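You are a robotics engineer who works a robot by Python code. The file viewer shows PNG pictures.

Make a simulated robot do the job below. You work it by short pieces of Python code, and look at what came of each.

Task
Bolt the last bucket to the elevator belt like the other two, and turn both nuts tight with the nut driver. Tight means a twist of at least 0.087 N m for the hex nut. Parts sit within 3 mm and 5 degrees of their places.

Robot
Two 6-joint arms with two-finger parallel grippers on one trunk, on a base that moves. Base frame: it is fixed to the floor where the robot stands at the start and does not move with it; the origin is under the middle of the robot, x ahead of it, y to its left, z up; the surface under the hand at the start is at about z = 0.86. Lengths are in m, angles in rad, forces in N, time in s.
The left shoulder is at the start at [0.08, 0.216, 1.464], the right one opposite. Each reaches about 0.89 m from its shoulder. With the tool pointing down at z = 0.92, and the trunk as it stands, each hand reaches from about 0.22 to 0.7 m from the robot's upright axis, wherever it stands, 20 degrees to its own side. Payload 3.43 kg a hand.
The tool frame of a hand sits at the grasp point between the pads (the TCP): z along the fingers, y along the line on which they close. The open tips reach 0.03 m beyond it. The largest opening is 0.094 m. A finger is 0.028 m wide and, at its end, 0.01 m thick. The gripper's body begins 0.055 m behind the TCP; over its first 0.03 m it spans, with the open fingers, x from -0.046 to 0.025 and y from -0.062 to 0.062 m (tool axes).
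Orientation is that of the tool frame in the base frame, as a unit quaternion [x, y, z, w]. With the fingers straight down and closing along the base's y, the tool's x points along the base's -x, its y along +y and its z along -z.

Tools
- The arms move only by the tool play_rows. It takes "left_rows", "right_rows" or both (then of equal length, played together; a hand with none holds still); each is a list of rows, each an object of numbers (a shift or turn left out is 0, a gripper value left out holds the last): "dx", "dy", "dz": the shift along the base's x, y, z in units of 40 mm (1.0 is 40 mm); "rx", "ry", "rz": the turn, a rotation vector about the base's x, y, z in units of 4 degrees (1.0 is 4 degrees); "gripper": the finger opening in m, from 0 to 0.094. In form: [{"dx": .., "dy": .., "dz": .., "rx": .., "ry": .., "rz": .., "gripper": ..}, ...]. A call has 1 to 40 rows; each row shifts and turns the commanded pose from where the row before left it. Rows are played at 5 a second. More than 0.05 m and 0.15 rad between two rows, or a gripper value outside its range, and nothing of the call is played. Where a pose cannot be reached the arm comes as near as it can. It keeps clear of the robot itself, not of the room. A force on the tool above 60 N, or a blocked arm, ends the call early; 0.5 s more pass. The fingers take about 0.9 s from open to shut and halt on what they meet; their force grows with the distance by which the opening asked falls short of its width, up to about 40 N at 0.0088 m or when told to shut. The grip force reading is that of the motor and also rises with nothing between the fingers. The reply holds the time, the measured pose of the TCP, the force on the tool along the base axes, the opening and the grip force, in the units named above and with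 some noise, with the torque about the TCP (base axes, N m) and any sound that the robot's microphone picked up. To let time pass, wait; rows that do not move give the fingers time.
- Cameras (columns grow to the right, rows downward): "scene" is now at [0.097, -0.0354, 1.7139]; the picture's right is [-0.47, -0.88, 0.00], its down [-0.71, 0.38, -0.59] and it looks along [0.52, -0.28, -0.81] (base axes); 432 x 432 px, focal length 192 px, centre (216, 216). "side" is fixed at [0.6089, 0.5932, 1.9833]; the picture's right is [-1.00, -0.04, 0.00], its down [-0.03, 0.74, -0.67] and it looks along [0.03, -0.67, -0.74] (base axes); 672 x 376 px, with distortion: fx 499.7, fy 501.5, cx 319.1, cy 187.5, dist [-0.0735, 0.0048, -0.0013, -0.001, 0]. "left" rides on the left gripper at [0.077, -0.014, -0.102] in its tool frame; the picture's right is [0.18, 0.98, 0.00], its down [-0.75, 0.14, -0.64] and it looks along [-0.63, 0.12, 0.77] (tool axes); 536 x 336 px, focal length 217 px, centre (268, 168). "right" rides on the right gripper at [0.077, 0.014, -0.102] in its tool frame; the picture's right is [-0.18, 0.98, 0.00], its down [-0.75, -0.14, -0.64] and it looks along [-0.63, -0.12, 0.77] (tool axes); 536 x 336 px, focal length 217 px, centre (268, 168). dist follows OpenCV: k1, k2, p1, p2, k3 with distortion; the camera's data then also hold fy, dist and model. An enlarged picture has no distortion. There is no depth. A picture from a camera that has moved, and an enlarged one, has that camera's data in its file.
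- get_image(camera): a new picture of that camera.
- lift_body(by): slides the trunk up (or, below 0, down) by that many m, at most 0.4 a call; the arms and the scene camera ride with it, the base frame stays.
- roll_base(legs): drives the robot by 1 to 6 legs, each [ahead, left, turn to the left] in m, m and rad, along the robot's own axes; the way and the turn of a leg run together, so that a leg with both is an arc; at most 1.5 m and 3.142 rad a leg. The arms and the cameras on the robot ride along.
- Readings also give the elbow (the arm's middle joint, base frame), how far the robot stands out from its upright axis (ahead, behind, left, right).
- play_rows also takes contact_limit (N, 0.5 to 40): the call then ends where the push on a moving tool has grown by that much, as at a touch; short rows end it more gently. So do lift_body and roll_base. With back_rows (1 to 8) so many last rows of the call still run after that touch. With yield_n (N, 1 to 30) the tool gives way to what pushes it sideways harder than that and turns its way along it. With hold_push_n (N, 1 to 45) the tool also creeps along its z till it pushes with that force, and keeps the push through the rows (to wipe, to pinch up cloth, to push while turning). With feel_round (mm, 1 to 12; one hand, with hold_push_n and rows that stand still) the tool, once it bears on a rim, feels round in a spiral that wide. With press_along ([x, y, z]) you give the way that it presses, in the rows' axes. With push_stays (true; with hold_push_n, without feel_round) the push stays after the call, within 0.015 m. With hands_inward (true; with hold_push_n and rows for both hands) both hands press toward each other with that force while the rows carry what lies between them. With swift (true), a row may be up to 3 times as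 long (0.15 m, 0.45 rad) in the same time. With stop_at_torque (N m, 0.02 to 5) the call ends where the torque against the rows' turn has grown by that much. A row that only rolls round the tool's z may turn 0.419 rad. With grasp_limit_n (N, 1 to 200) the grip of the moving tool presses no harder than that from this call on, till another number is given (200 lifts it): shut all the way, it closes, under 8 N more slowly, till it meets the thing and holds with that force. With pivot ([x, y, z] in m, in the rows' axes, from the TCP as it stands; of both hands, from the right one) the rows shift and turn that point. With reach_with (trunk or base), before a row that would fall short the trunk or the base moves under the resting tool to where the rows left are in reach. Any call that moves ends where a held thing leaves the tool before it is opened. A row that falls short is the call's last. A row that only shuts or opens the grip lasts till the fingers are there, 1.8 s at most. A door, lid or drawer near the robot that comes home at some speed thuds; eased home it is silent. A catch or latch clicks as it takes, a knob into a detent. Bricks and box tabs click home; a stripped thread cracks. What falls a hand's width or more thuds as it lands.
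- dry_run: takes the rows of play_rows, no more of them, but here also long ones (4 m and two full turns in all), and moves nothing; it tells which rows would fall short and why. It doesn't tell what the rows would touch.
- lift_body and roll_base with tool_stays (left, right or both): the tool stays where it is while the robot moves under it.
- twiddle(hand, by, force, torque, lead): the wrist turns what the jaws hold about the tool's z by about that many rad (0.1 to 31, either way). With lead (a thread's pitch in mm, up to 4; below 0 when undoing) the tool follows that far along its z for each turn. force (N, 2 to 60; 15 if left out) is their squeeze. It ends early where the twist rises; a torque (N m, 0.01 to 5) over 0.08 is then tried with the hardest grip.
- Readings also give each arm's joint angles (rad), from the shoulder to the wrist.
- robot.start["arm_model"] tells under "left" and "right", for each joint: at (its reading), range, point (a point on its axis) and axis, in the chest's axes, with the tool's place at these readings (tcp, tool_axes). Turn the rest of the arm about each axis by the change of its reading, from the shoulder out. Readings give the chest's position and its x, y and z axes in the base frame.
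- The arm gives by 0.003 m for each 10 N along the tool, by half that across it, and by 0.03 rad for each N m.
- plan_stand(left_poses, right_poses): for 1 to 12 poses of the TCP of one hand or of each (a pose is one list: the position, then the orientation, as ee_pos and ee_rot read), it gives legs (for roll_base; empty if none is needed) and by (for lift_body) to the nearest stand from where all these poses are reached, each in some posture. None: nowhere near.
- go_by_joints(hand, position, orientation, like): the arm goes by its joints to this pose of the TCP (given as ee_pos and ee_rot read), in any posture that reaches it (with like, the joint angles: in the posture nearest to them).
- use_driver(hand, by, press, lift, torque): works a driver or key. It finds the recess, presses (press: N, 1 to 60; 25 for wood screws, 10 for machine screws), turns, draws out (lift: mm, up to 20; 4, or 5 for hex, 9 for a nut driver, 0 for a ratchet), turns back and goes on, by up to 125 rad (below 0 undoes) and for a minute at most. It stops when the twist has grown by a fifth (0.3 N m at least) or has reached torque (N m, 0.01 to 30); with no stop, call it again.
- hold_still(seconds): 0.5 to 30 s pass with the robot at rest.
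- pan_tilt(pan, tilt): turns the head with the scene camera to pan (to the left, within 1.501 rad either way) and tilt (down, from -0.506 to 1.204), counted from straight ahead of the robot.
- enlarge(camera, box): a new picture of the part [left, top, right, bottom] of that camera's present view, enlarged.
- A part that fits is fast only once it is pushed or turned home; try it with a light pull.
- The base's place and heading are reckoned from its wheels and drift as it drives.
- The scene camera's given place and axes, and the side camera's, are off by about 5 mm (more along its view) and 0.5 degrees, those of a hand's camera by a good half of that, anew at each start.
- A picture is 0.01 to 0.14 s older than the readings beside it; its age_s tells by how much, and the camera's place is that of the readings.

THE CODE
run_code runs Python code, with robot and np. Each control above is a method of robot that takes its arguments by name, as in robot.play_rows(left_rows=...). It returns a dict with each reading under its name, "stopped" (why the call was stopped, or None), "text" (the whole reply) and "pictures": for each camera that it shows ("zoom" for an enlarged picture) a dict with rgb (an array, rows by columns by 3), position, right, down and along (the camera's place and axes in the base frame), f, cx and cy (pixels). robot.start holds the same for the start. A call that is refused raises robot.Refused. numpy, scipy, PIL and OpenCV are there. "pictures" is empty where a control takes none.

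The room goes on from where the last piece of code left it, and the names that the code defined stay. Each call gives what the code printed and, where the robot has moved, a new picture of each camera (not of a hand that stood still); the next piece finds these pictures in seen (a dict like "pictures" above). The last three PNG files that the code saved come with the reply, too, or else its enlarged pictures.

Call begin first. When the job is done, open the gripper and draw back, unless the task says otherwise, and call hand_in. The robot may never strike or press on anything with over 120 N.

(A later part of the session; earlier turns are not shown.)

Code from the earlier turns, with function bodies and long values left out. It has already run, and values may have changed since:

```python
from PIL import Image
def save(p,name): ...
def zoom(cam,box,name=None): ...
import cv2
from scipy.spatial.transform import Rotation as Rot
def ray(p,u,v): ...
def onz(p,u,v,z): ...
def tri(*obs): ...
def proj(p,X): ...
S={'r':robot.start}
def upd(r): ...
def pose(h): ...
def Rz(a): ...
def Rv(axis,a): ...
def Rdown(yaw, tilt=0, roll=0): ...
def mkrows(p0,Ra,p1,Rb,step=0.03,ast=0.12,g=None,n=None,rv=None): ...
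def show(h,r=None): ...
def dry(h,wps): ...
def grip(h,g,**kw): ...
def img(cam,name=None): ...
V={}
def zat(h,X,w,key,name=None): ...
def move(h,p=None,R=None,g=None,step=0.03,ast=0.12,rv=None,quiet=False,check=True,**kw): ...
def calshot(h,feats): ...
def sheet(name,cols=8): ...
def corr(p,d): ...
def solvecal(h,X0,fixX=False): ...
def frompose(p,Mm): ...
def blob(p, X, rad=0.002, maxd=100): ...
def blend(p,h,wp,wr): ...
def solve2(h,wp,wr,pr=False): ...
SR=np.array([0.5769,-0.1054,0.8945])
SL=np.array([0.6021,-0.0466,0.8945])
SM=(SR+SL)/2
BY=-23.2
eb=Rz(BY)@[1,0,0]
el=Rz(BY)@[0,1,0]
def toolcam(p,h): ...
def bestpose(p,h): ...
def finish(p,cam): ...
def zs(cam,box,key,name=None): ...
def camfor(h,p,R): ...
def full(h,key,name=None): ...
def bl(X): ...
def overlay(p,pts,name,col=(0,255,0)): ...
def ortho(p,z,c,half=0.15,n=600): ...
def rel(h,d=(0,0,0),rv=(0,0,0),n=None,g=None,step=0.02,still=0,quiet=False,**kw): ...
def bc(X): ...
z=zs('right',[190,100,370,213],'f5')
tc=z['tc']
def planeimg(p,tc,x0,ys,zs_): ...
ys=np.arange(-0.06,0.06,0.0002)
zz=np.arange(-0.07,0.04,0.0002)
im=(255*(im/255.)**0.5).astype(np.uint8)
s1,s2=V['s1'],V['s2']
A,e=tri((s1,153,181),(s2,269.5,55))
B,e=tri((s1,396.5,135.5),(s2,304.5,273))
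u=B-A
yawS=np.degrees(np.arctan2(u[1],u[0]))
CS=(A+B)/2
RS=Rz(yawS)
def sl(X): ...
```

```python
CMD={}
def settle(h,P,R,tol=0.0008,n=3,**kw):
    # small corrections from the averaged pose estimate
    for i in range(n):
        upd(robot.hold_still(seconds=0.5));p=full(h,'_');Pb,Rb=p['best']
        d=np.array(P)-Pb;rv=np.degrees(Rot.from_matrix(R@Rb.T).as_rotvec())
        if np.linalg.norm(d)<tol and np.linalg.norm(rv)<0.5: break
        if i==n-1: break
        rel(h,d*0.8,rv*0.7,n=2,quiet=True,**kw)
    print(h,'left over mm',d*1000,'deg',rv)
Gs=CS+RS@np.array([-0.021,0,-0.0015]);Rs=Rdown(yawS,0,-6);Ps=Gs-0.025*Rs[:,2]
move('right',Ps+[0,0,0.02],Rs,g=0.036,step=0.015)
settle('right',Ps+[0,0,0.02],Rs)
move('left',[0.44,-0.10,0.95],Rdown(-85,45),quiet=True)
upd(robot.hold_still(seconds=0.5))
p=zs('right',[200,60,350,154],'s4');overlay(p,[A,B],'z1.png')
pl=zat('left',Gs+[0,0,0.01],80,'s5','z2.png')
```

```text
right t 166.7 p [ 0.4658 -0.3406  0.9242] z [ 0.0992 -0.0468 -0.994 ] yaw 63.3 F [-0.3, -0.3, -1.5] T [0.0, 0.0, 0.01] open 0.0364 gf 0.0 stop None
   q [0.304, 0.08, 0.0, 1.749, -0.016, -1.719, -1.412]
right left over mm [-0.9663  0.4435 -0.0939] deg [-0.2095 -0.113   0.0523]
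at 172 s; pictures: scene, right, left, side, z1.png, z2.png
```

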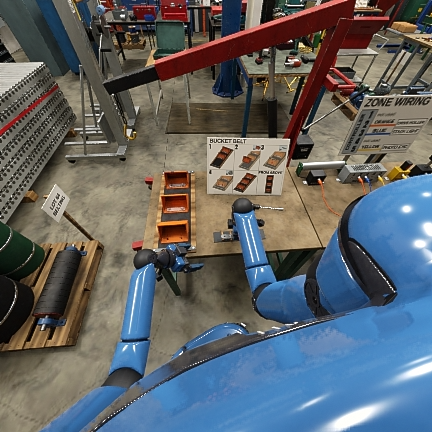

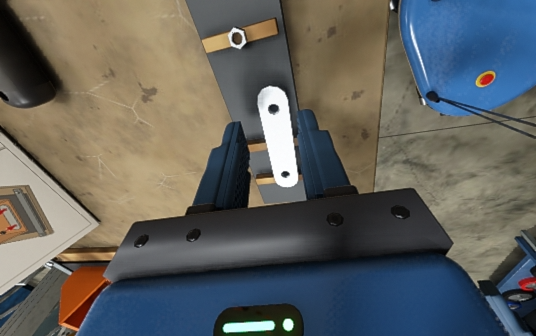

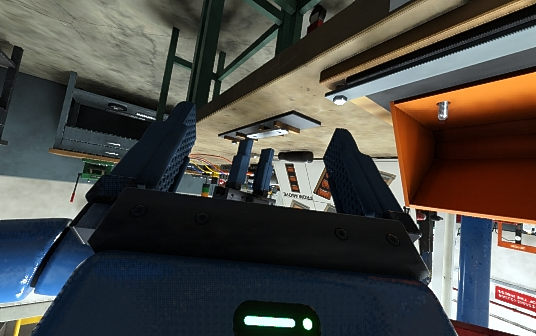

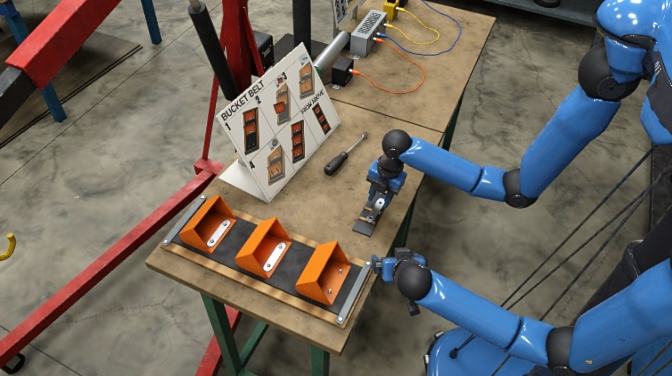

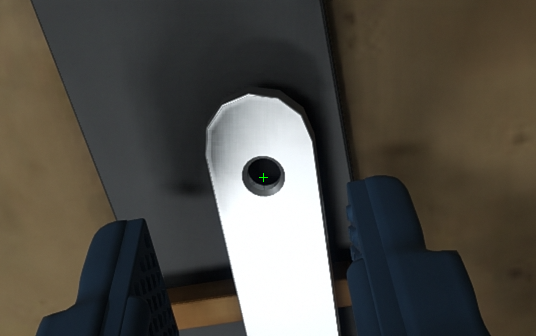

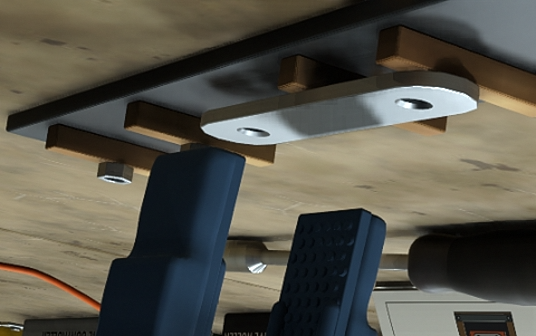

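```python
rel('right',[-0.0006,0.0003,-0.020],step=0.004,contact_limit=3)
upd(robot.hold_still(seconds=0.5))
p=zs('right',[200,60,350,154],'s4');overlay(p,[A,B],'z1.png');print((p['best'][0]-Ps)*1000)
pl=zat('left',Gs+[0,0,0.005],70,'s5','z2.png')
```

```text
right t 173.1 p [ 0.4654 -0.3406  0.9034] z [ 0.0986 -0.0496 -0.9939] yaw 63.2 F [-0.4, -0.1, 0.3] T [-0.01, 0.0, 0.0] open 0.0364 gf 0.1 stop None
   q [0.304, 0.075, 0.0, 1.689, -0.017, -1.656, -1.41]
[-0.282  -0.8493  0.4998]
at 174 s; pictures: scene, right, side, z1.png, z2.png
```

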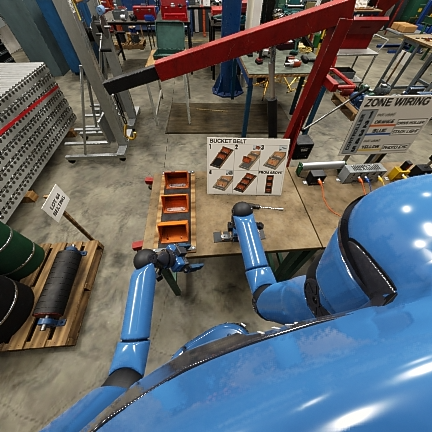

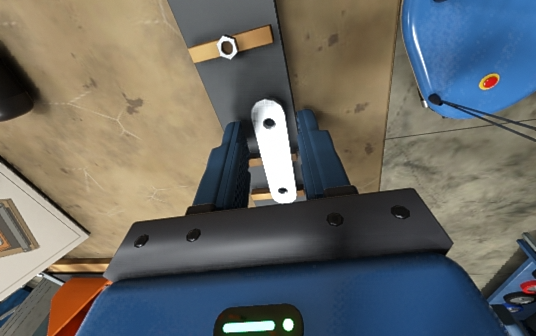

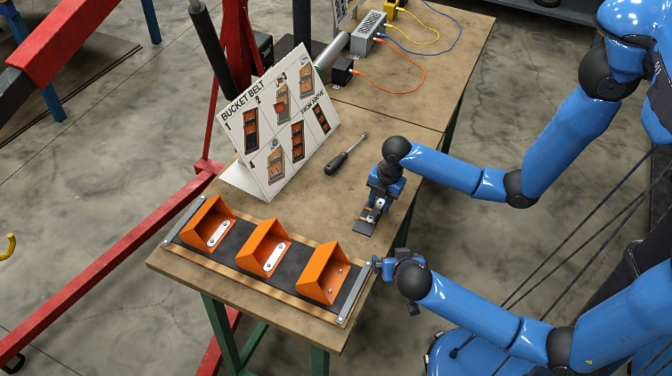

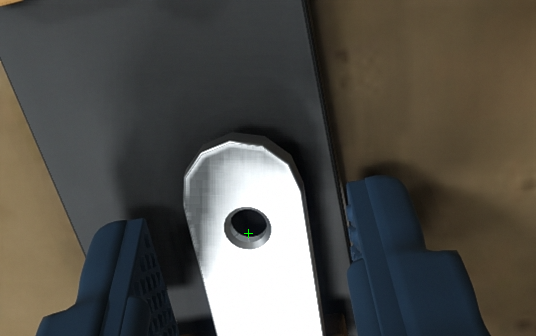

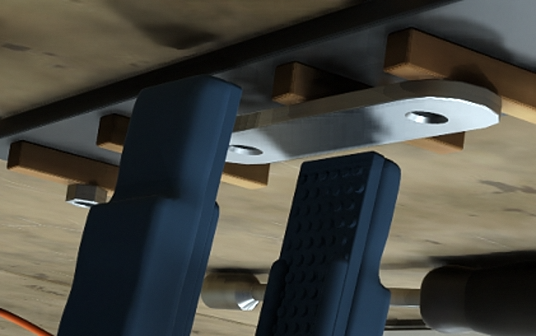

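```python
P,R=p['best']
def totool(pic,u,v,P,R,ax,val):
    o,d=ray(pic,u,v);o=R.T@(o-P);d=R.T@d;t=(val-o[ax])/d[ax];return (o+t*d)*1000
for uv in[(378,153),(303,164),(370,151)]: print('far',totool(pl,*uv,P,R,1,-0.0182),totool(pl,*uv,P,R,0,-0.014))
for uv in[(241,86),(210,75),(140,90)]: print('near',totool(pl,*uv,P,R,1,0.0182),totool(pl,*uv,P,R,0,-0.014))
A2,e=tri((p,247.5,228),(pl,238,150));print('hole A',A2,e,R.T@(A2-P)*1000, proj(pl,A),proj(pl,B))
overlay(pl,[P+R@np.array([x,y,0.03]) for x in(-0.014,0.014) for y in(-0.0182,0.0182)]+[A,B],'z1.png')
```

```text
far [-16.9367 -18.2     30.3061] [-14.     -20.4186  31.4817]
far [ 11.2599 -18.2     30.617 ] [-14.      -0.8111  21.3789]
far [-13.8082 -18.2     31.141 ] [-14.     -18.0567  31.0646]
near [-11.78    18.2     32.4063] [-14.      19.5734  31.5173]
near [ 2.0503 18.2    37.0598] [-14.      27.6843  30.6791]
near [31.873  18.2    37.7426] [-14.      42.9163  21.0219]
hole A [ 0.4632 -0.3498  0.8768] [0.7, 0.7] [10.112   0.5132 26.4654] [240.2429 162.1572] [420.2686 130.6952]
at 174 s; pictures: z1.png
```

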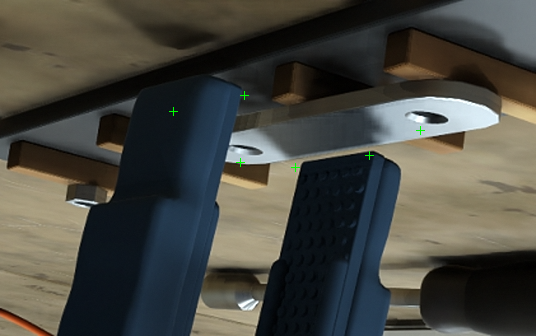

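```python
rel('right',[0,0,-0.0025],n=2,contact_limit=3,still=2)
grip('right',0.027);grip('right',0.0)
upd(robot.hold_still(seconds=0.5))
pl=zat('left',Gs+[0,0,0.005],70,'s5','z1.png')
rel('right',[0,0,0.025],step=0.006)
upd(robot.hold_still(seconds=0.7));show('right')
p=zs('right',[170,85,380,217],'s6','z2.png')
pl=zat('left',Gs+[0.01,0.02,0.025],70,'s7','z3.png')
```

```text
right t 174.7 p [ 0.4656 -0.3395  0.9002] z [ 0.0986 -0.0496 -0.9939] yaw 63.2 F [-0.5, 0.4, 0.7] T [-0.02, 0.02, -0.03] open 0.0364 gf 0.1 stop None
   q [0.302, 0.073, 0.0, 1.684, -0.017, -1.649, -1.41]
right t 175.4 p [ 0.4658 -0.3395  0.8999] z [ 0.0986 -0.0496 -0.9939] yaw 63.2 F [-0.3, -0.4, 0.8] T [-0.05, -0.02, -0.03] open 0.0263 gf 0.2 stop None
   q [0.302, 0.073, 0.0, 1.682, -0.017, -1.648, -1.41]
right t 176.2 p [ 0.466  -0.3396  0.9007] z [ 0.0986 -0.0496 -0.9939] yaw 63.2 F [-0.4, -0.2, 0.6] T [-0.01, 0.0, 0.0] open 0.0209 gf 40.2 stop None
   q [0.302, 0.075, 0.0, 1.684, -0.017, -1.649, -1.41]
right t 178.1 p [ 0.464  -0.3407  0.926 ] z [ 0.0986 -0.0496 -0.9939] yaw 63.2 F [0.1, 0.4, -0.5] T [-0.01, 0.0, 0.01] open 0.0209 gf 39.9 stop None
   q [0.304, 0.079, 0.0, 1.758, -0.017, -1.728, -1.412]
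right t 178.8 p [ 0.4641 -0.3408  0.9259] z [ 0.0986 -0.0496 -0.9939] yaw 63.2 F [0.6, -0.4, -0.5] T [-0.04, 0.0, 0.0] open 0.0209 gf 40.2 stop None
   q [0.304, 0.079, 0.0, 1.756, -0.017, -1.728, -1.412]
at 179 s; pictures: scene, right, side, z1.png, z2.png, z3.png
```

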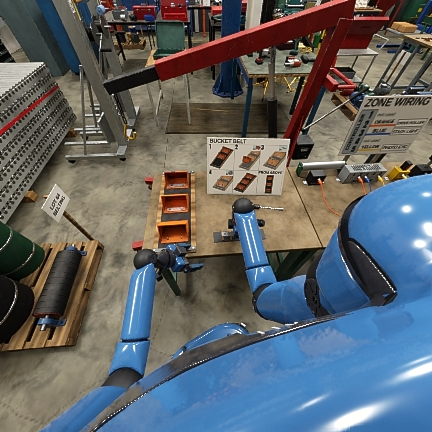

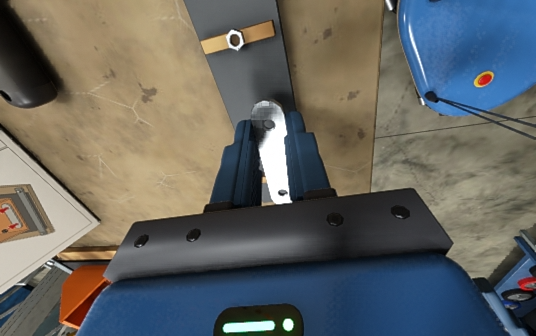

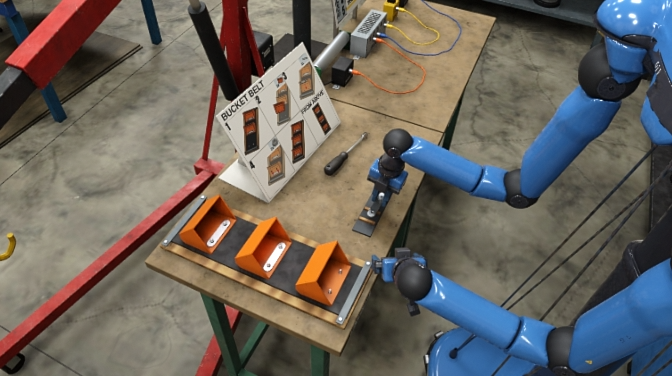

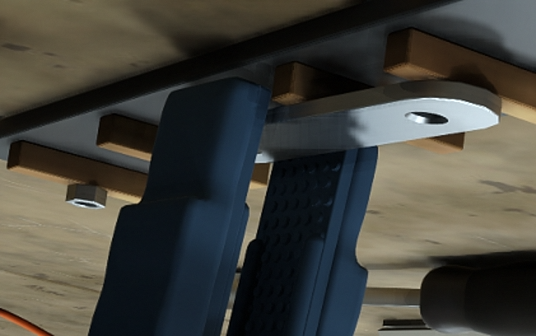

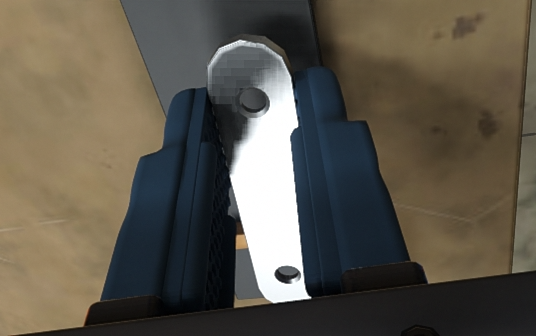

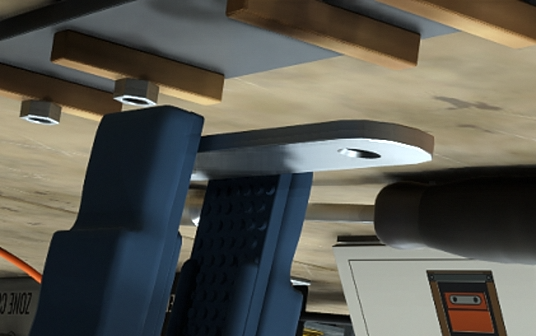

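```python
P,R=p['best']
Bw,e=tri((p,288,273.5),(pl,360,154));Bt=R.T@(Bw-P);print(Bt*1000,e)
for zt_ in(0.023,0.0245,0.026):
    At=totool(p,252,103,P,R,2,zt_)/1000;print(At*1000,np.linalg.norm(At-Bt))
move('left',[0.49,0.02,0.955],Rdown(-48,45),quiet=True)
rel('right',[0,0,0.06])
Rp=Rdown(BY+90,0,-10)
At=totool(p,252,103,P,R,2,0.0245)/1000;Mt=(At+Bt)/2
Pst=SM+[0,0,0.008]-Rp@Mt;print(Pst)
move('right',Pst-0.035*eb+[0,-0.10,0.075],Rp,quiet=True)
move('right',Pst-0.03*eb+[0,0,0.075],Rp,step=0.02,quiet=True)
move('right',Pst-0.02*eb+[0,0,0.02],Rp,step=0.01,contact_limit=3)
upd(robot.hold_still(seconds=0.7))
pr=zs('right',[170,60,400,204],'r1','z1.png')
pl=zat('left',SM+[0,0,0.035],200,'l1','z2.png')
zoom('side',[280,190,400,310],'z3.png');
```

```text
[-54.5145  -0.249   24.4934] [0.0, 0.0]
[10.413  -0.3622 23.    ] 0.06494479437204538
[ 9.6028 -0.5101 24.5   ] 0.06411784536597362
[ 8.7926 -0.658  26.    ] 0.06332634924084939
right t 181.5 p [ 0.4649 -0.3371  0.9842] z [ 0.0986 -0.0496 -0.9939] yaw 63.2 F [0.3, 0.3, -1.4] T [0.02, 0.05, -0.02] open 0.0208 gf 39.6 stop None
   q [0.298, 0.119, 0.0, 1.901, -0.019, -1.911, -1.41]
[ 0.5764 -0.0948  0.9266]
right t 187.5 p [ 0.5563 -0.0852  0.9491] z [ 0.1631 -0.0666 -0.9843] yaw 66.7 F [0.1, 0.0, -1.1] T [0.0, 0.0, 0.01] open 0.0208 gf 40.3 stop None
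   q [-0.314, 0.319, 0.0, 1.499, -0.113, -1.682, -0.873]
at 188 s; pictures: scene, right, left, side, z1.png, z2.png, z3.png
```

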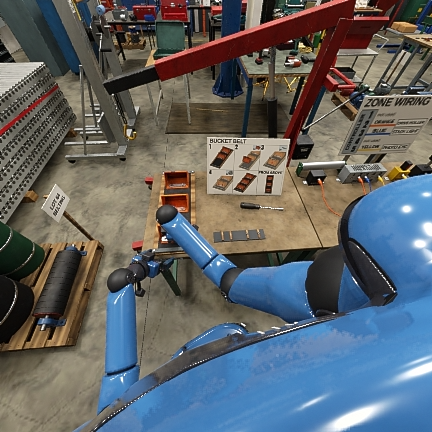

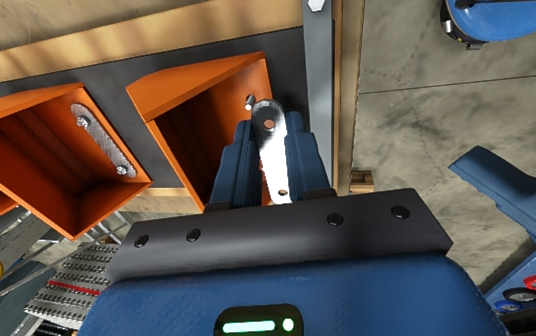

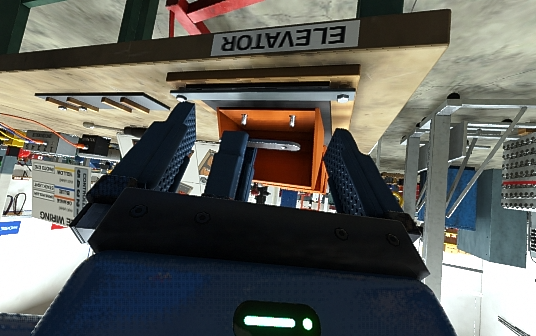

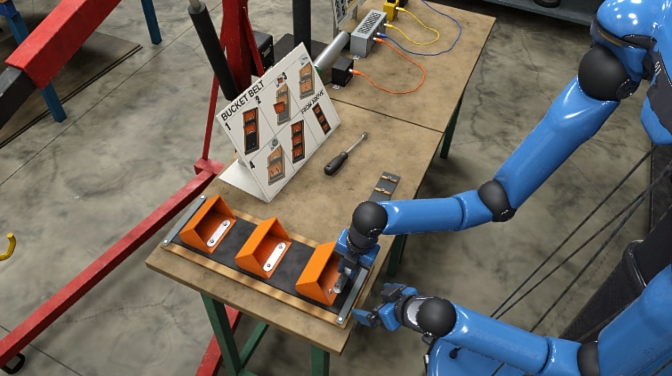

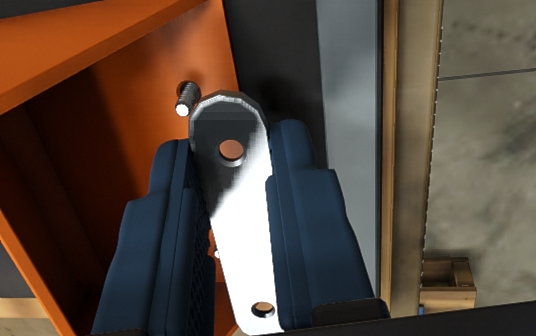

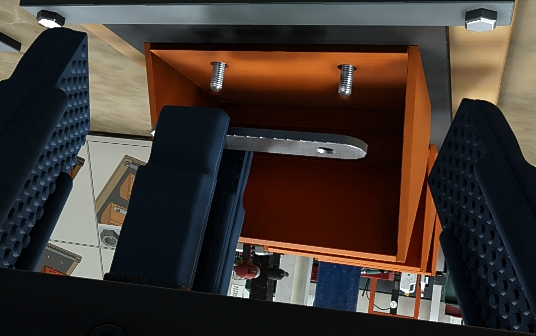

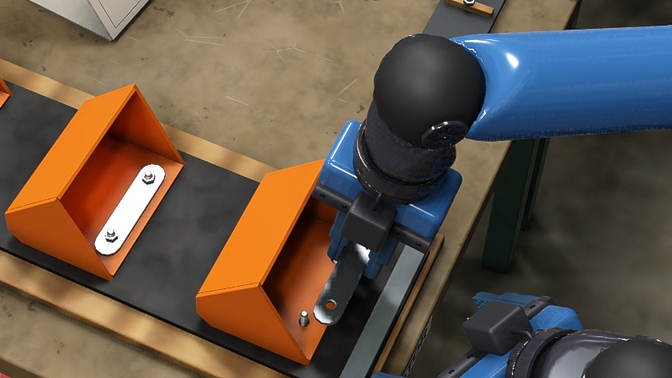

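```python
move('right',Pst,Rp,step=0.005,contact_limit=3)
upd(robot.hold_still(seconds=0.7));show('right')
pr=zs('right',[210,95,340,210],'r1')
pl=zs('left',[215,100,315,163],'l1')
P,R=pr['best'];print('A',bc(P+R@At),'B',bc(P+R@Bt))
overlay(pr,[SR,SL],'z1.png');overlay(pl,[SR,SL,P+R@Bt],'z2.png')
zoom('side',[280,190,400,310],'z3.png');
```

```text
right t 190.1 p [ 0.5763 -0.0957  0.9265] z [ 0.1571 -0.0755 -0.9847] yaw 66.8 F [-0.5, 0.0, -0.4] T [-0.04, -0.01, 0.01] open 0.0208 gf 40.1 stop None
   q [-0.283, 0.365, 0.0, 1.367, -0.115, -1.599, -0.895]
right t 190.8 p [ 0.5762 -0.0957  0.9261] z [ 0.1571 -0.0755 -0.9847] yaw 66.8 F [0.7, -0.2, -1.0] T [-0.04, 0.02, 0.01] open 0.0208 gf 39.7 stop None
   q [-0.283, 0.365, 0.0, 1.365, -0.115, -1.597, -0.894]
A [  0.3363 -32.9311 901.9088] B [  0.0589  31.1843 901.4234]
at 191 s; pictures: scene, right, side, z1.png, z2.png, z3.png
```

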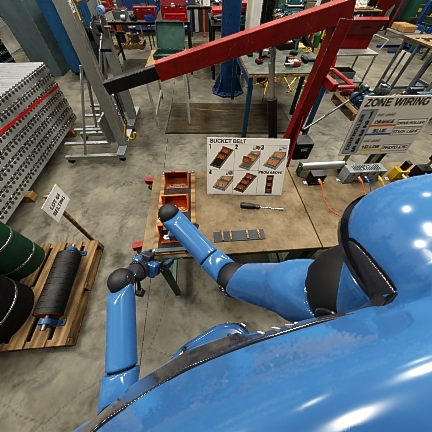

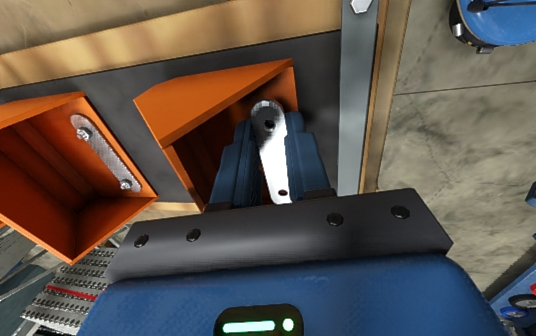

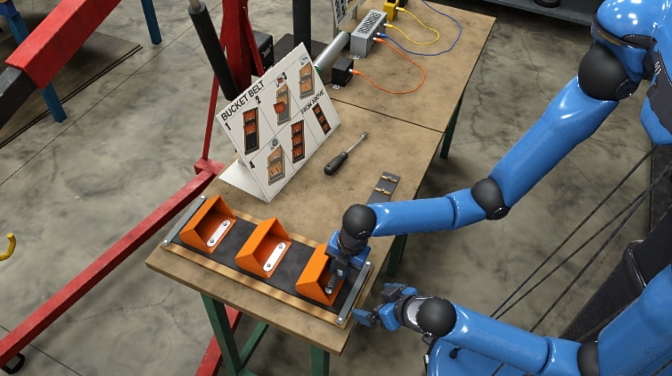

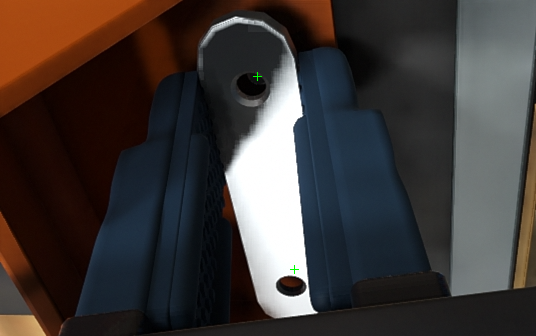

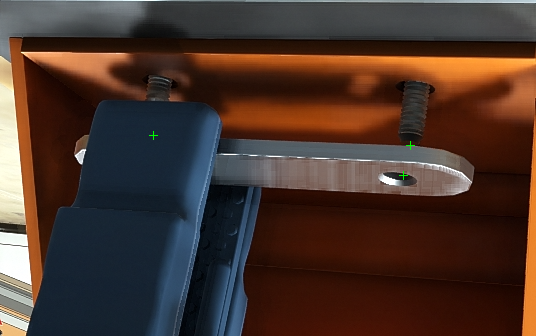

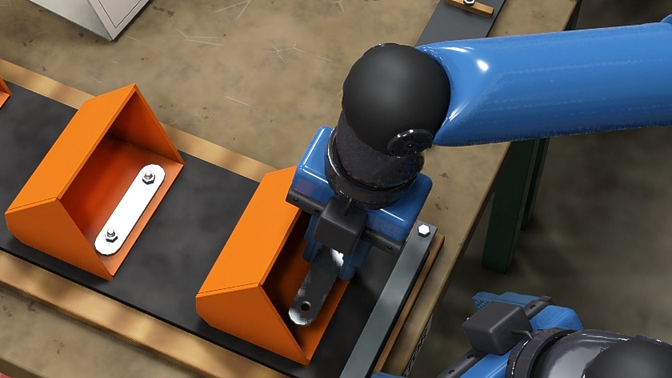

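```python
rel('right',0.0014*el+[0,0,-0.003],n=2,contact_limit=3,still=2)
upd(robot.hold_still(seconds=0.5))
pr=zs('right',[210,95,340,210],'r1')
pl=zs('left',[215,100,315,163],'l1')
P,R=pr['best'];print('A',bc(P+R@At),'B',bc(P+R@Bt))
save(pr,'z1.png');save(pl,'z2.png')
```

```text
right t 191.7 p [ 0.5772 -0.0945  0.9228] z [ 0.1571 -0.0755 -0.9847] yaw 66.8 F [0.0, 0.1, -0.9] T [-0.02, -0.01, -0.01] open 0.0208 gf 39.8 stop None
   q [-0.284, 0.367, 0.0, 1.351, -0.115, -1.587, -0.892]
A [  1.0684 -31.6924 899.0749] B [  0.8432  32.4233 898.6041]
at 192 s; pictures: scene, side, z1.png, z2.png
```

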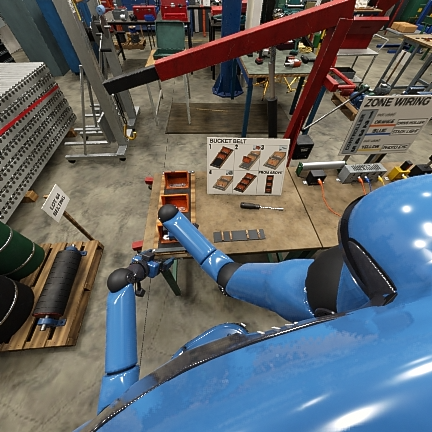

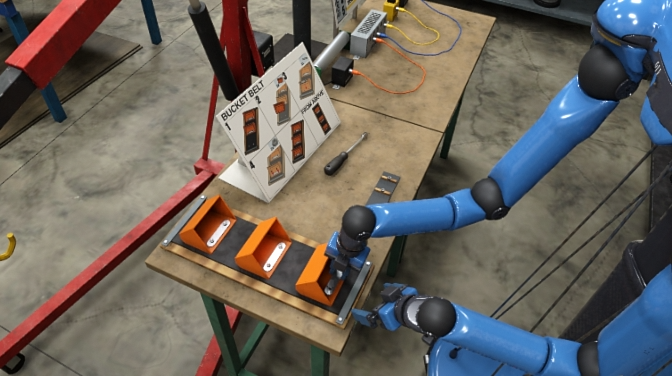

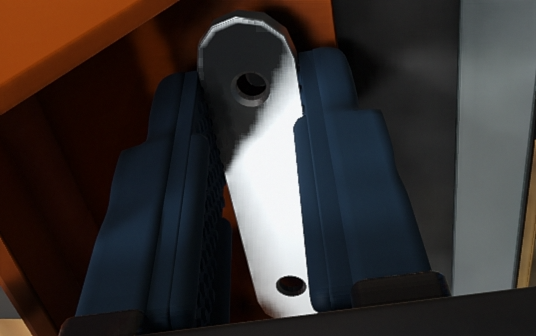

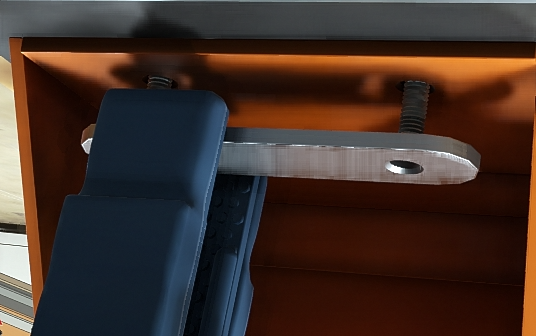

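```python
rel('right',0.0005*el-0.0007*eb+[0,0,-0.001],n=1,contact_limit=3,still=2)
rel('right',[0,0,-0.006],step=0.001,contact_limit=3,still=2)
upd(robot.hold_still(seconds=0.5))
pr=zs('right',[210,95,340,210],'r1')
pl=zs('left',[215,100,315,163],'l1')
P,R=pr['best'];print('A',bc(P+R@At),'B',bc(P+R@Bt))
save(pr,'z1.png');save(pl,'z2.png')
```

```text
right t 193.0 p [ 0.5767 -0.094   0.9228] z [ 0.1571 -0.0755 -0.9847] yaw 66.8 F [0.8, 0.7, -0.9] T [-0.03, -0.01, 0.03] open 0.0208 gf 39.9 stop None
   q [-0.288, 0.368, 0.0, 1.346, -0.115, -1.583, -0.888]
right t 194.3 p [ 0.5763 -0.0936  0.9196] z [ 0.1534 -0.0729 -0.9855] yaw 67.0 F [-0.2, -1.0, -0.4] T [-0.02, -0.01, 0.01] open 0.0208 gf 40.0 stop stopped in row 4 (right hand): the force on the tool changed by as much as was asked; the commanded pose now lies on the row's line, as far along as the tool got
   q [-0.288, 0.368, 0.0, 1.34, -0.115, -1.578, -0.888]
A [ -0.2807 -30.7867 895.6036] B [ -0.6022  33.3296 895.2928]
at 195 s; pictures: scene, right, side, z1.png, z2.png
```

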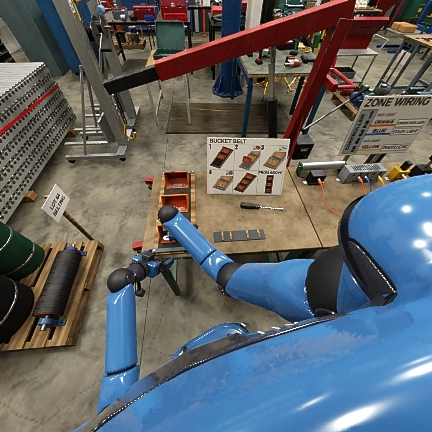

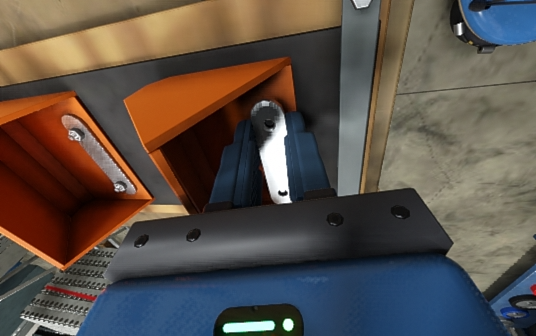

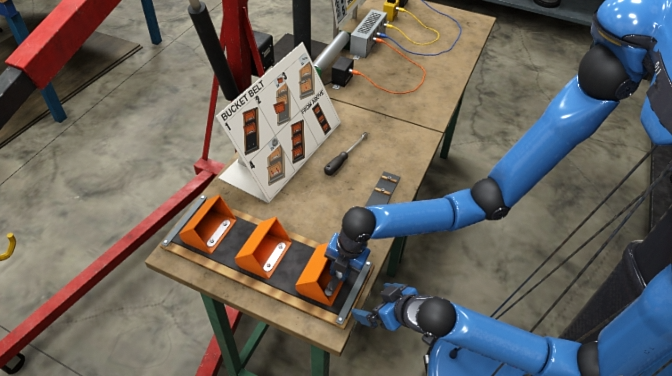

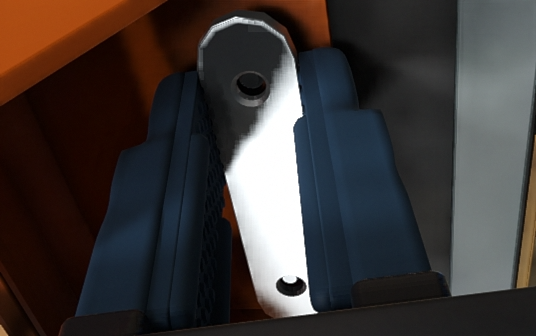

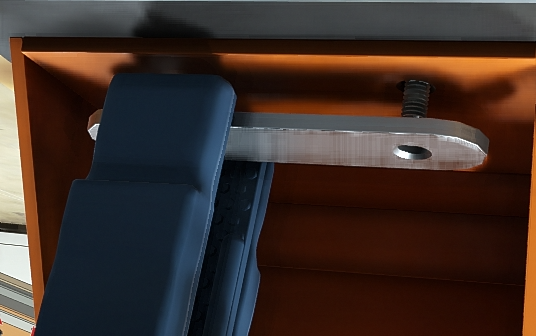

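```python
rel('right',-0.0007*el,n=1,still=2)
rel('right',[0,0,-0.006],step=0.001,contact_limit=5,still=2)
upd(robot.hold_still(seconds=0.5))
pr=zs('right',[210,95,340,210],'r1')
pl=zs('left',[215,100,315,163],'l1')
P,R=pr['best'];print('A',bc(P+R@At),'B',bc(P+R@Bt),S['r']['right_mean force'])
save(pr,'z1.png');save(pl,'z2.png')
```

```text
right t 195.5 p [ 0.5769 -0.0936  0.9195] z [ 0.1571 -0.0755 -0.9847] yaw 66.8 F [-1.1, 0.4, -1.0] T [-0.03, -0.01, 0.02] open 0.0208 gf 40.1 stop None
   q [-0.286, 0.367, 0.0, 1.34, -0.115, -1.576, -0.888]
right t 197.3 p [ 0.5761 -0.0946  0.9153] z [ 0.1587 -0.0744 -0.9845] yaw 66.8 F [1.9, -0.7, 1.6] T [0.01, -0.04, -0.09] open 0.0208 gf 39.6 stop None
   q [-0.288, 0.365, 0.0, 1.328, -0.117, -1.559, -0.881]
A [ -0.5898 -31.3915 891.1819] B [ -0.7252  32.725  890.8003] [2.37, -1.78, 1.85]
at 198 s; pictures: scene, right, side, z1.png, z2.png
```

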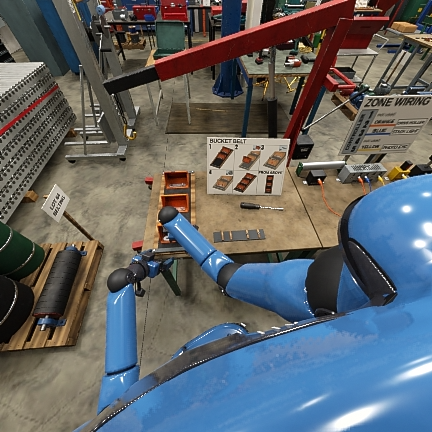

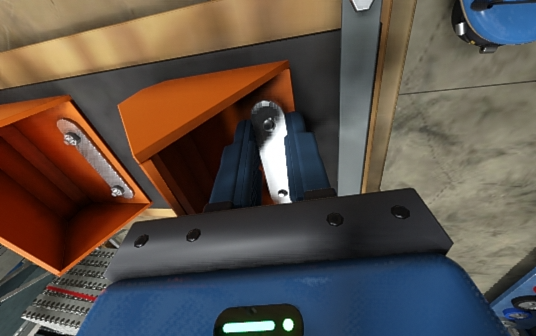

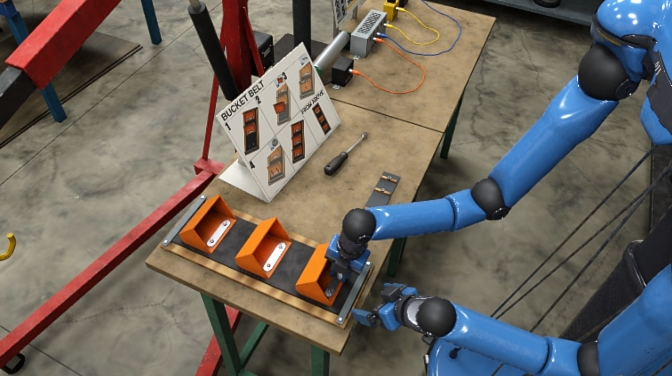

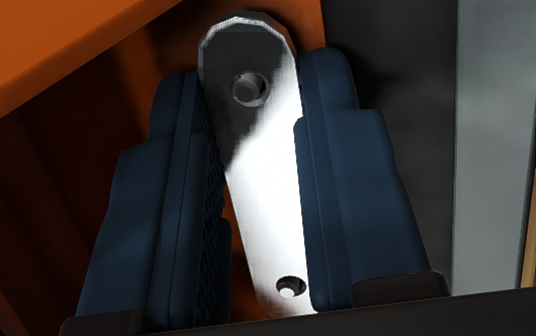

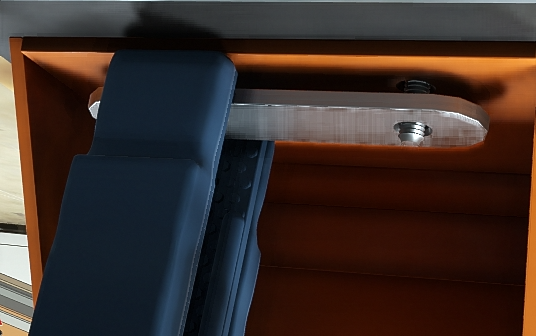

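```python
rel('right',0.0004*eb+[0,0,0.0008],n=1,still=2)
grip('right',0.027)
upd(robot.hold_still(seconds=0.5))
pl=zs('left',[215,100,315,163],'l1','z1.png')
rel('right',-0.015*Rp[:,2],step=0.004,contact_limit=4)
rel('right',-0.065*Rp[:,2]-0.008*eb,step=0.015)
upd(robot.hold_still(seconds=0.5))
pl=zs('left',[215,100,315,163],'l1','z2.png')
```

```text
right t 198.5 p [ 0.5762 -0.0946  0.9152] z [ 0.156  -0.0738 -0.985 ] yaw 66.8 F [0.3, -0.2, 1.2] T [0.04, -0.02, -0.07] open 0.0208 gf 39.9 stop None
   q [-0.286, 0.367, 0.0, 1.325, -0.115, -1.56, -0.885]
right t 199.3 p [ 0.5764 -0.0946  0.9153] z [ 0.157  -0.0703 -0.9851] yaw 67.3 F [0.7, -0.6, 1.7] T [0.03, 0.01, -0.03] open 0.0269 gf 0.0 stop None
   q [-0.286, 0.367, 0.0, 1.325, -0.113, -1.559, -0.894]
right t 201.0 p [ 0.5741 -0.0929  0.9295] z [ 0.157  -0.0703 -0.9851] yaw 67.3 F [-0.4, 0.4, -0.4] T [0.0, -0.01, 0.0] open 0.0269 gf 0.0 stop None
   q [-0.29, 0.361, 0.0, 1.379, -0.113, -1.607, -0.895]
right t 202.5 p [ 0.5561 -0.0853  0.9946] z [ 0.158  -0.0719 -0.9848] yaw 67.3 F [-0.1, -0.7, -0.9] T [0.0, 0.0, -0.02] open 0.0269 gf 0.0 stop None
   q [-0.316, 0.347, 0.0, 1.602, -0.12, -1.819, -0.895]
at 203 s; pictures: scene, right, side, z1.png, z2.png
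```

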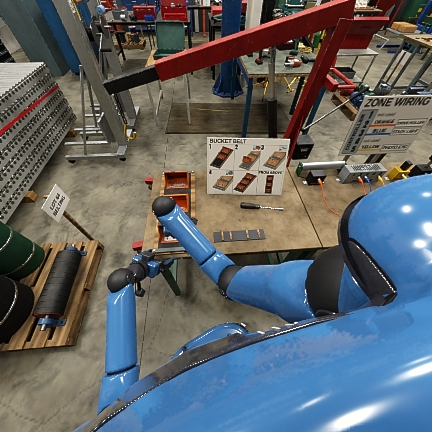

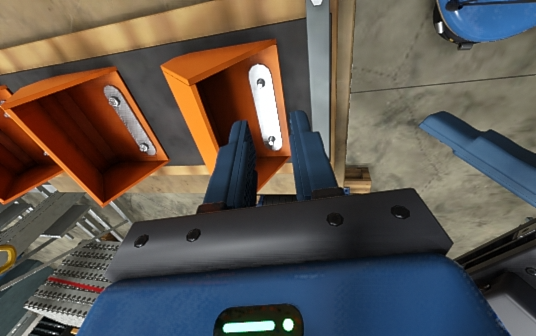

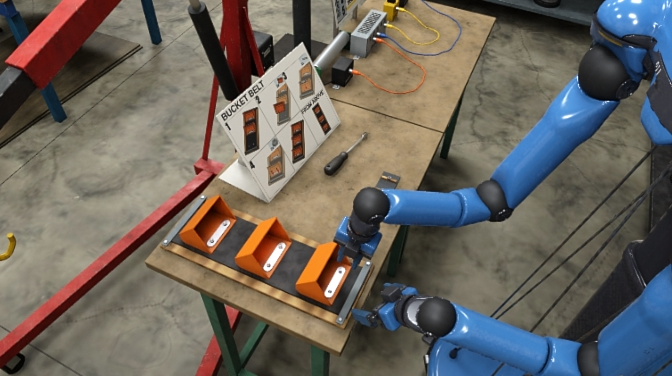

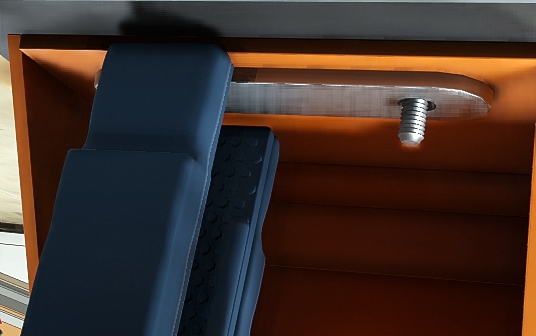

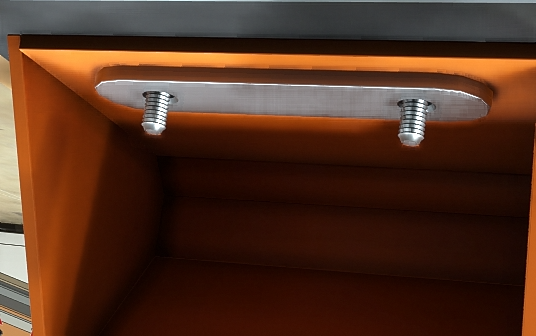

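```python
rel('right',[0,0,0.025],quiet=True)
Pv=SM+0.037*eb-0.01*el;Pv[2]=1.02
move('right',Pv,Rdown(BY+90),g=0.094,quiet=True)
upd(robot.hold_still(seconds=0.7));show('right')
pr=zat('right',SM+0.02*eb+[0,0,0.04],190,'m1','z1.png');print(bc(pr['position']))
def orthob(p,z,xr,yr,res=0.0002):
    xs=np.arange(xr[1],xr[0],-res);ys=np.arange(yr[1],yr[0],-res);X,Y=np.meshgrid(xs,ys,indexing='ij')
    W=np.array([SM[0],SM[1],z])+X[...,None]*eb+Y[...,None]*el
    uv=proj(p,W).astype(np.float32)-0.5
    im=cv2.remap(np.ascontiguousarray(p['rgb']).astype(np.uint8),uv[...,0],uv[...,1],cv2.INTER_LINEAR)
    for i,x in enumerate(xs):
        if abs(x*100-round(x*100))<1e-4: im[i,::5]=(0,255,0)
    for j,y in enumerate(ys):
        if abs(y*100-round(y*100))<1e-4: im[::5,j]=(0,255,0)
    return im
Image.fromarray(np.vstack([orthob(pr,0.963,(0.0,0.04),(-0.07,0.07)),orthob(pr,0.8945,(-0.02,0.02),(-0.07,0.07))])).save('z2.png')
```

```text
right t 205.7 p [ 0.6197 -0.1006  1.0178] z [ 0.0016 -0.0061 -1.    ] yaw 66.7 F [-0.1, -0.3, 0.4] T [0.01, 0.01, -0.01] open 0.0934 gf 0.0 stop None
   q [-0.213, 0.611, 0.0, 1.264, -0.005, -1.873, -0.955]
[  25.2681  -87.799  1121.8567]
at 206 s; pictures: scene, right, side, z1.png, z2.png
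```

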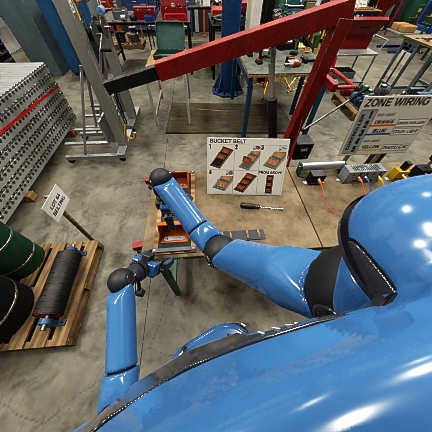

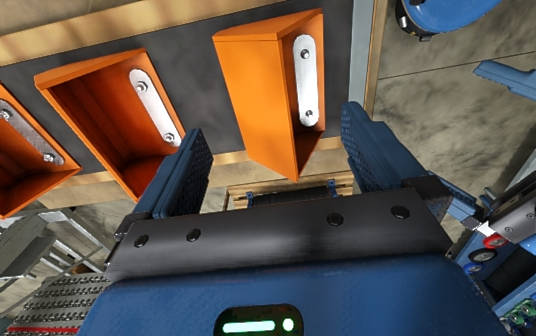

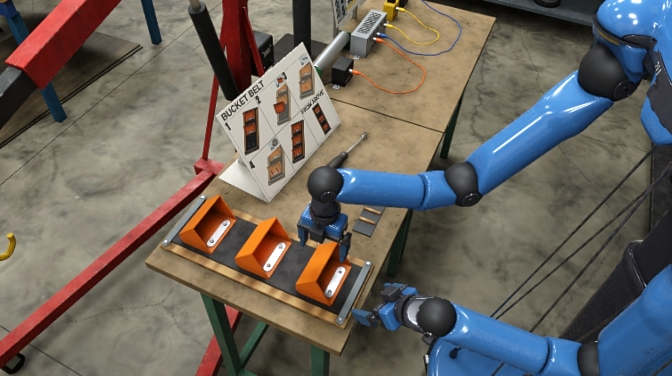

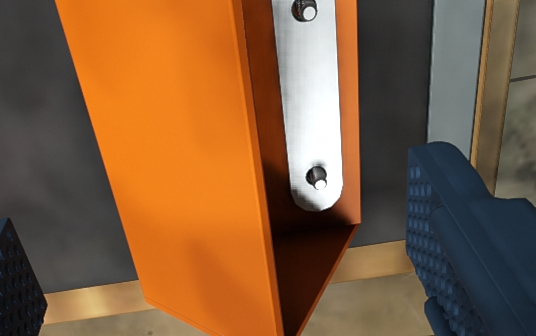

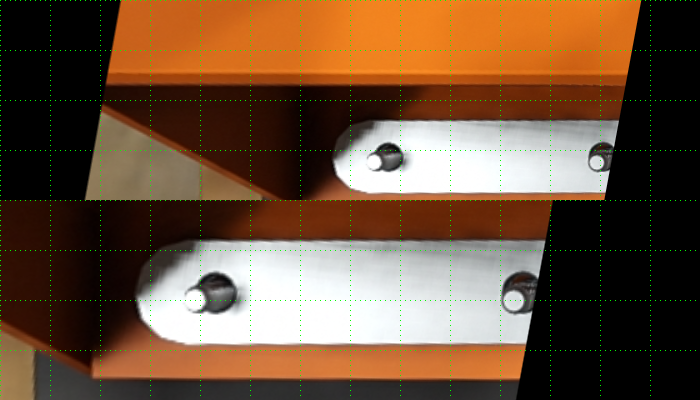

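```python
move('right',[0.55,-0.22,1.02],Rdown(30,10),quiet=True)
move('right',[0.47,-0.38,0.96],Rdown(-27,10),quiet=True)
N1=np.array([0.453,-0.398,0.877]);N2=np.array([0.429,-0.450,0.877]);NM=(N1+N2)/2
R=Rdown(-27,35);move('right',NM-R@np.array([0.0,0,0.065]),R,quiet=True)
upd(robot.hold_still(seconds=0.7));show('right')
zat('right',NM,130,'n1','z1.png')
R=Rdown(30,0);move('right',NM-R@np.array([0.01,0,0.065]),R,quiet=True)
upd(robot.hold_still(seconds=0.7));show('right')
zat('right',NM,130,'n2','z2.png');
```

```text
right t 211.7 p [ 0.4081 -0.4052  0.9318] z [ 0.5081 -0.2614 -0.8207] yaw -27.1 F [1.3, 0.1, -0.4] T [-0.01, 0.0, 0.03] open 0.0934 gf 0.0 stop None
   q [0.548, -0.257, 0.0, 2.005, 0.045, -1.143, -0.084]
right t 214.7 p [ 0.4508 -0.4182  0.9413] z [-0.0005  0.0019 -1.    ] yaw 29.9 F [0.4, -0.2, 0.1] T [-0.01, 0.0, 0.02] open 0.0934 gf 0.1 stop None
   q [0.504, 0.199, 0.0, 1.655, 0.0, -1.855, -1.025]
at 215 s; pictures: scene, right, side, z1.png, z2.png
```

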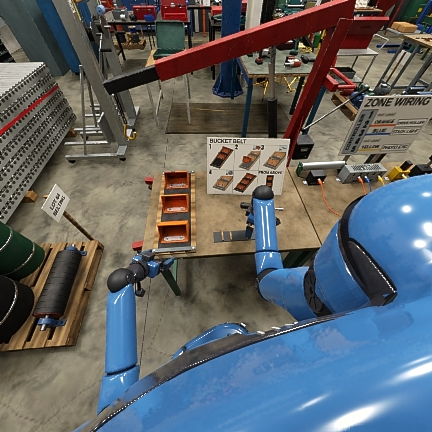

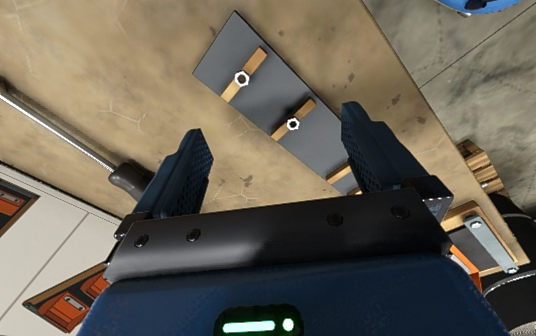

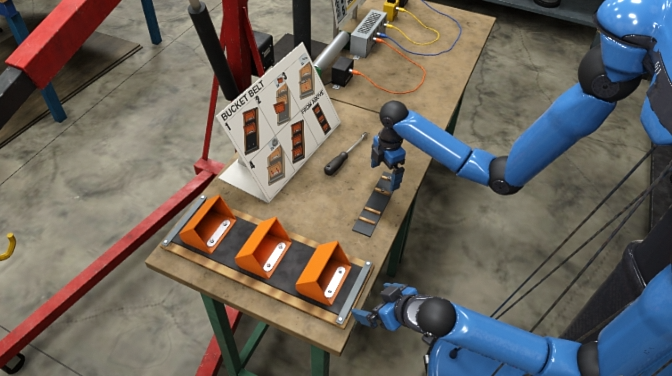

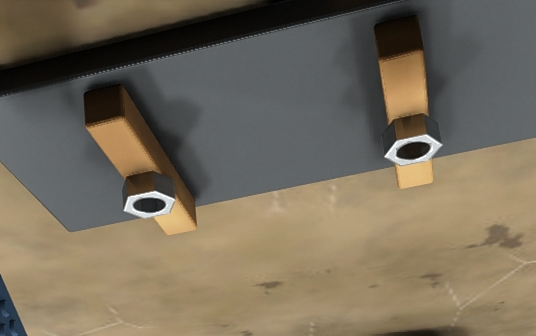

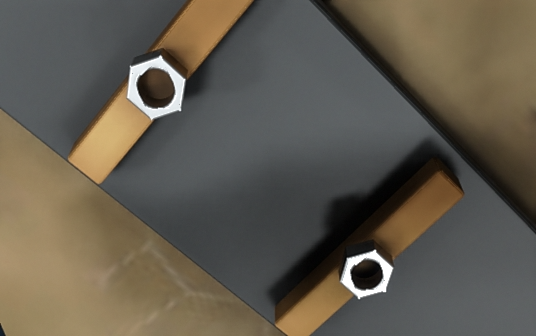

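```python
n1,n2=V['n1'],V['n2']
N1,e=tri((n1,413,150.5),(n2,366.5,274.5));print(N1,e)
N2,e=tri((n1,149,205),(n2,156.5,87.5));print(N2,e)
for X in (N1,N2): pass
Image.fromarray(np.vstack([np.hstack([ortho(p_,X[2],X,0.01,400) for X in(N1,N2)]) for p_ in (n2,n1)])).save('z1.png')
print('bar top',tri((n1,166,234),(n2,69,160)),tri((n1,197,230),(n2,100,183)))
```

```text
[ 0.4546 -0.3985  0.8782] [0.5, 0.5]
[ 0.4326 -0.4488  0.8784] [0.5, 0.5]
bar top (array([ 0.453 , -0.4614,  0.8733]), [0.7, 0.7]) (array([ 0.4555, -0.4545,  0.8739]), [0.4, 0.4])
at 215 s; pictures: z1.png
```

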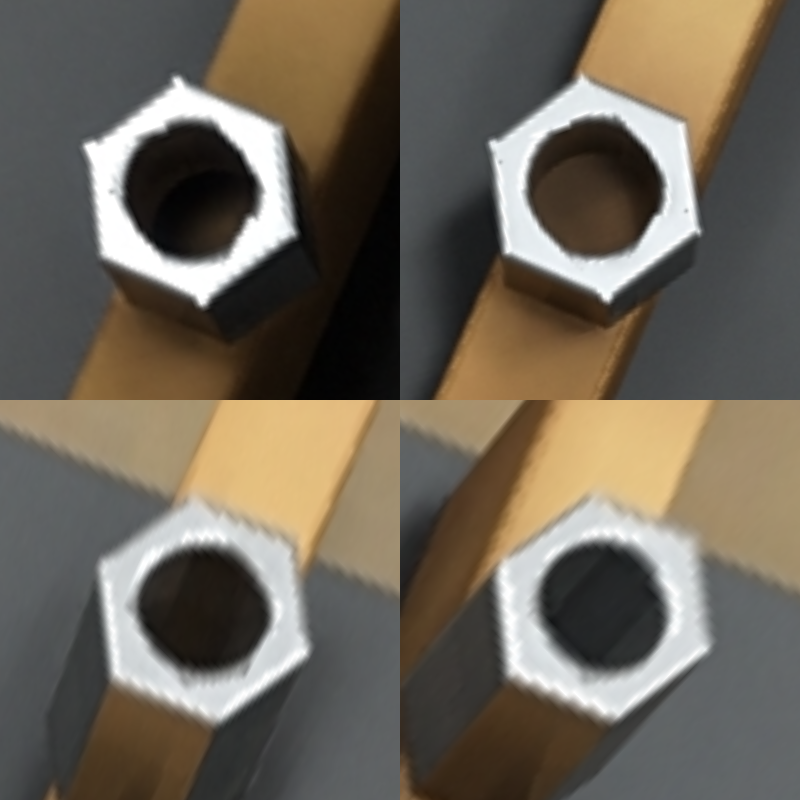

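```python
def nutpose(N,yaw,zc):
    R=Rdown(yaw,2);return np.array([N[0],N[1],zc])-0.028*R[:,2],R
Pn,Rn=nutpose(N1,65.7,0.876)
move('right',Pn+[0,0,0.03],Rn,g=0.022,quiet=True)
move('right',Pn+[0,0,0.010],Rn,step=0.01,quiet=True)
settle('right',Pn+[0,0,0.010],Rn)
move('left',[0.43,-0.17,0.94],Rdown(-92,45),quiet=True)
upd(robot.hold_still(seconds=0.5))
p=zs('right',[225,85,315,141],'n3');overlay(p,[N1],'z1.png')
pl=zat('left',N1+[0,0,0.005],70,'n4');overlay(pl,[N1,N2],'z2.png')
```

```text
right left over mm [ 1.4941 -1.5075  0.493 ] deg [ 0.3533  0.1313 -0.0709]
at 223 s; pictures: scene, right, left, side, z1.png, z2.png
```

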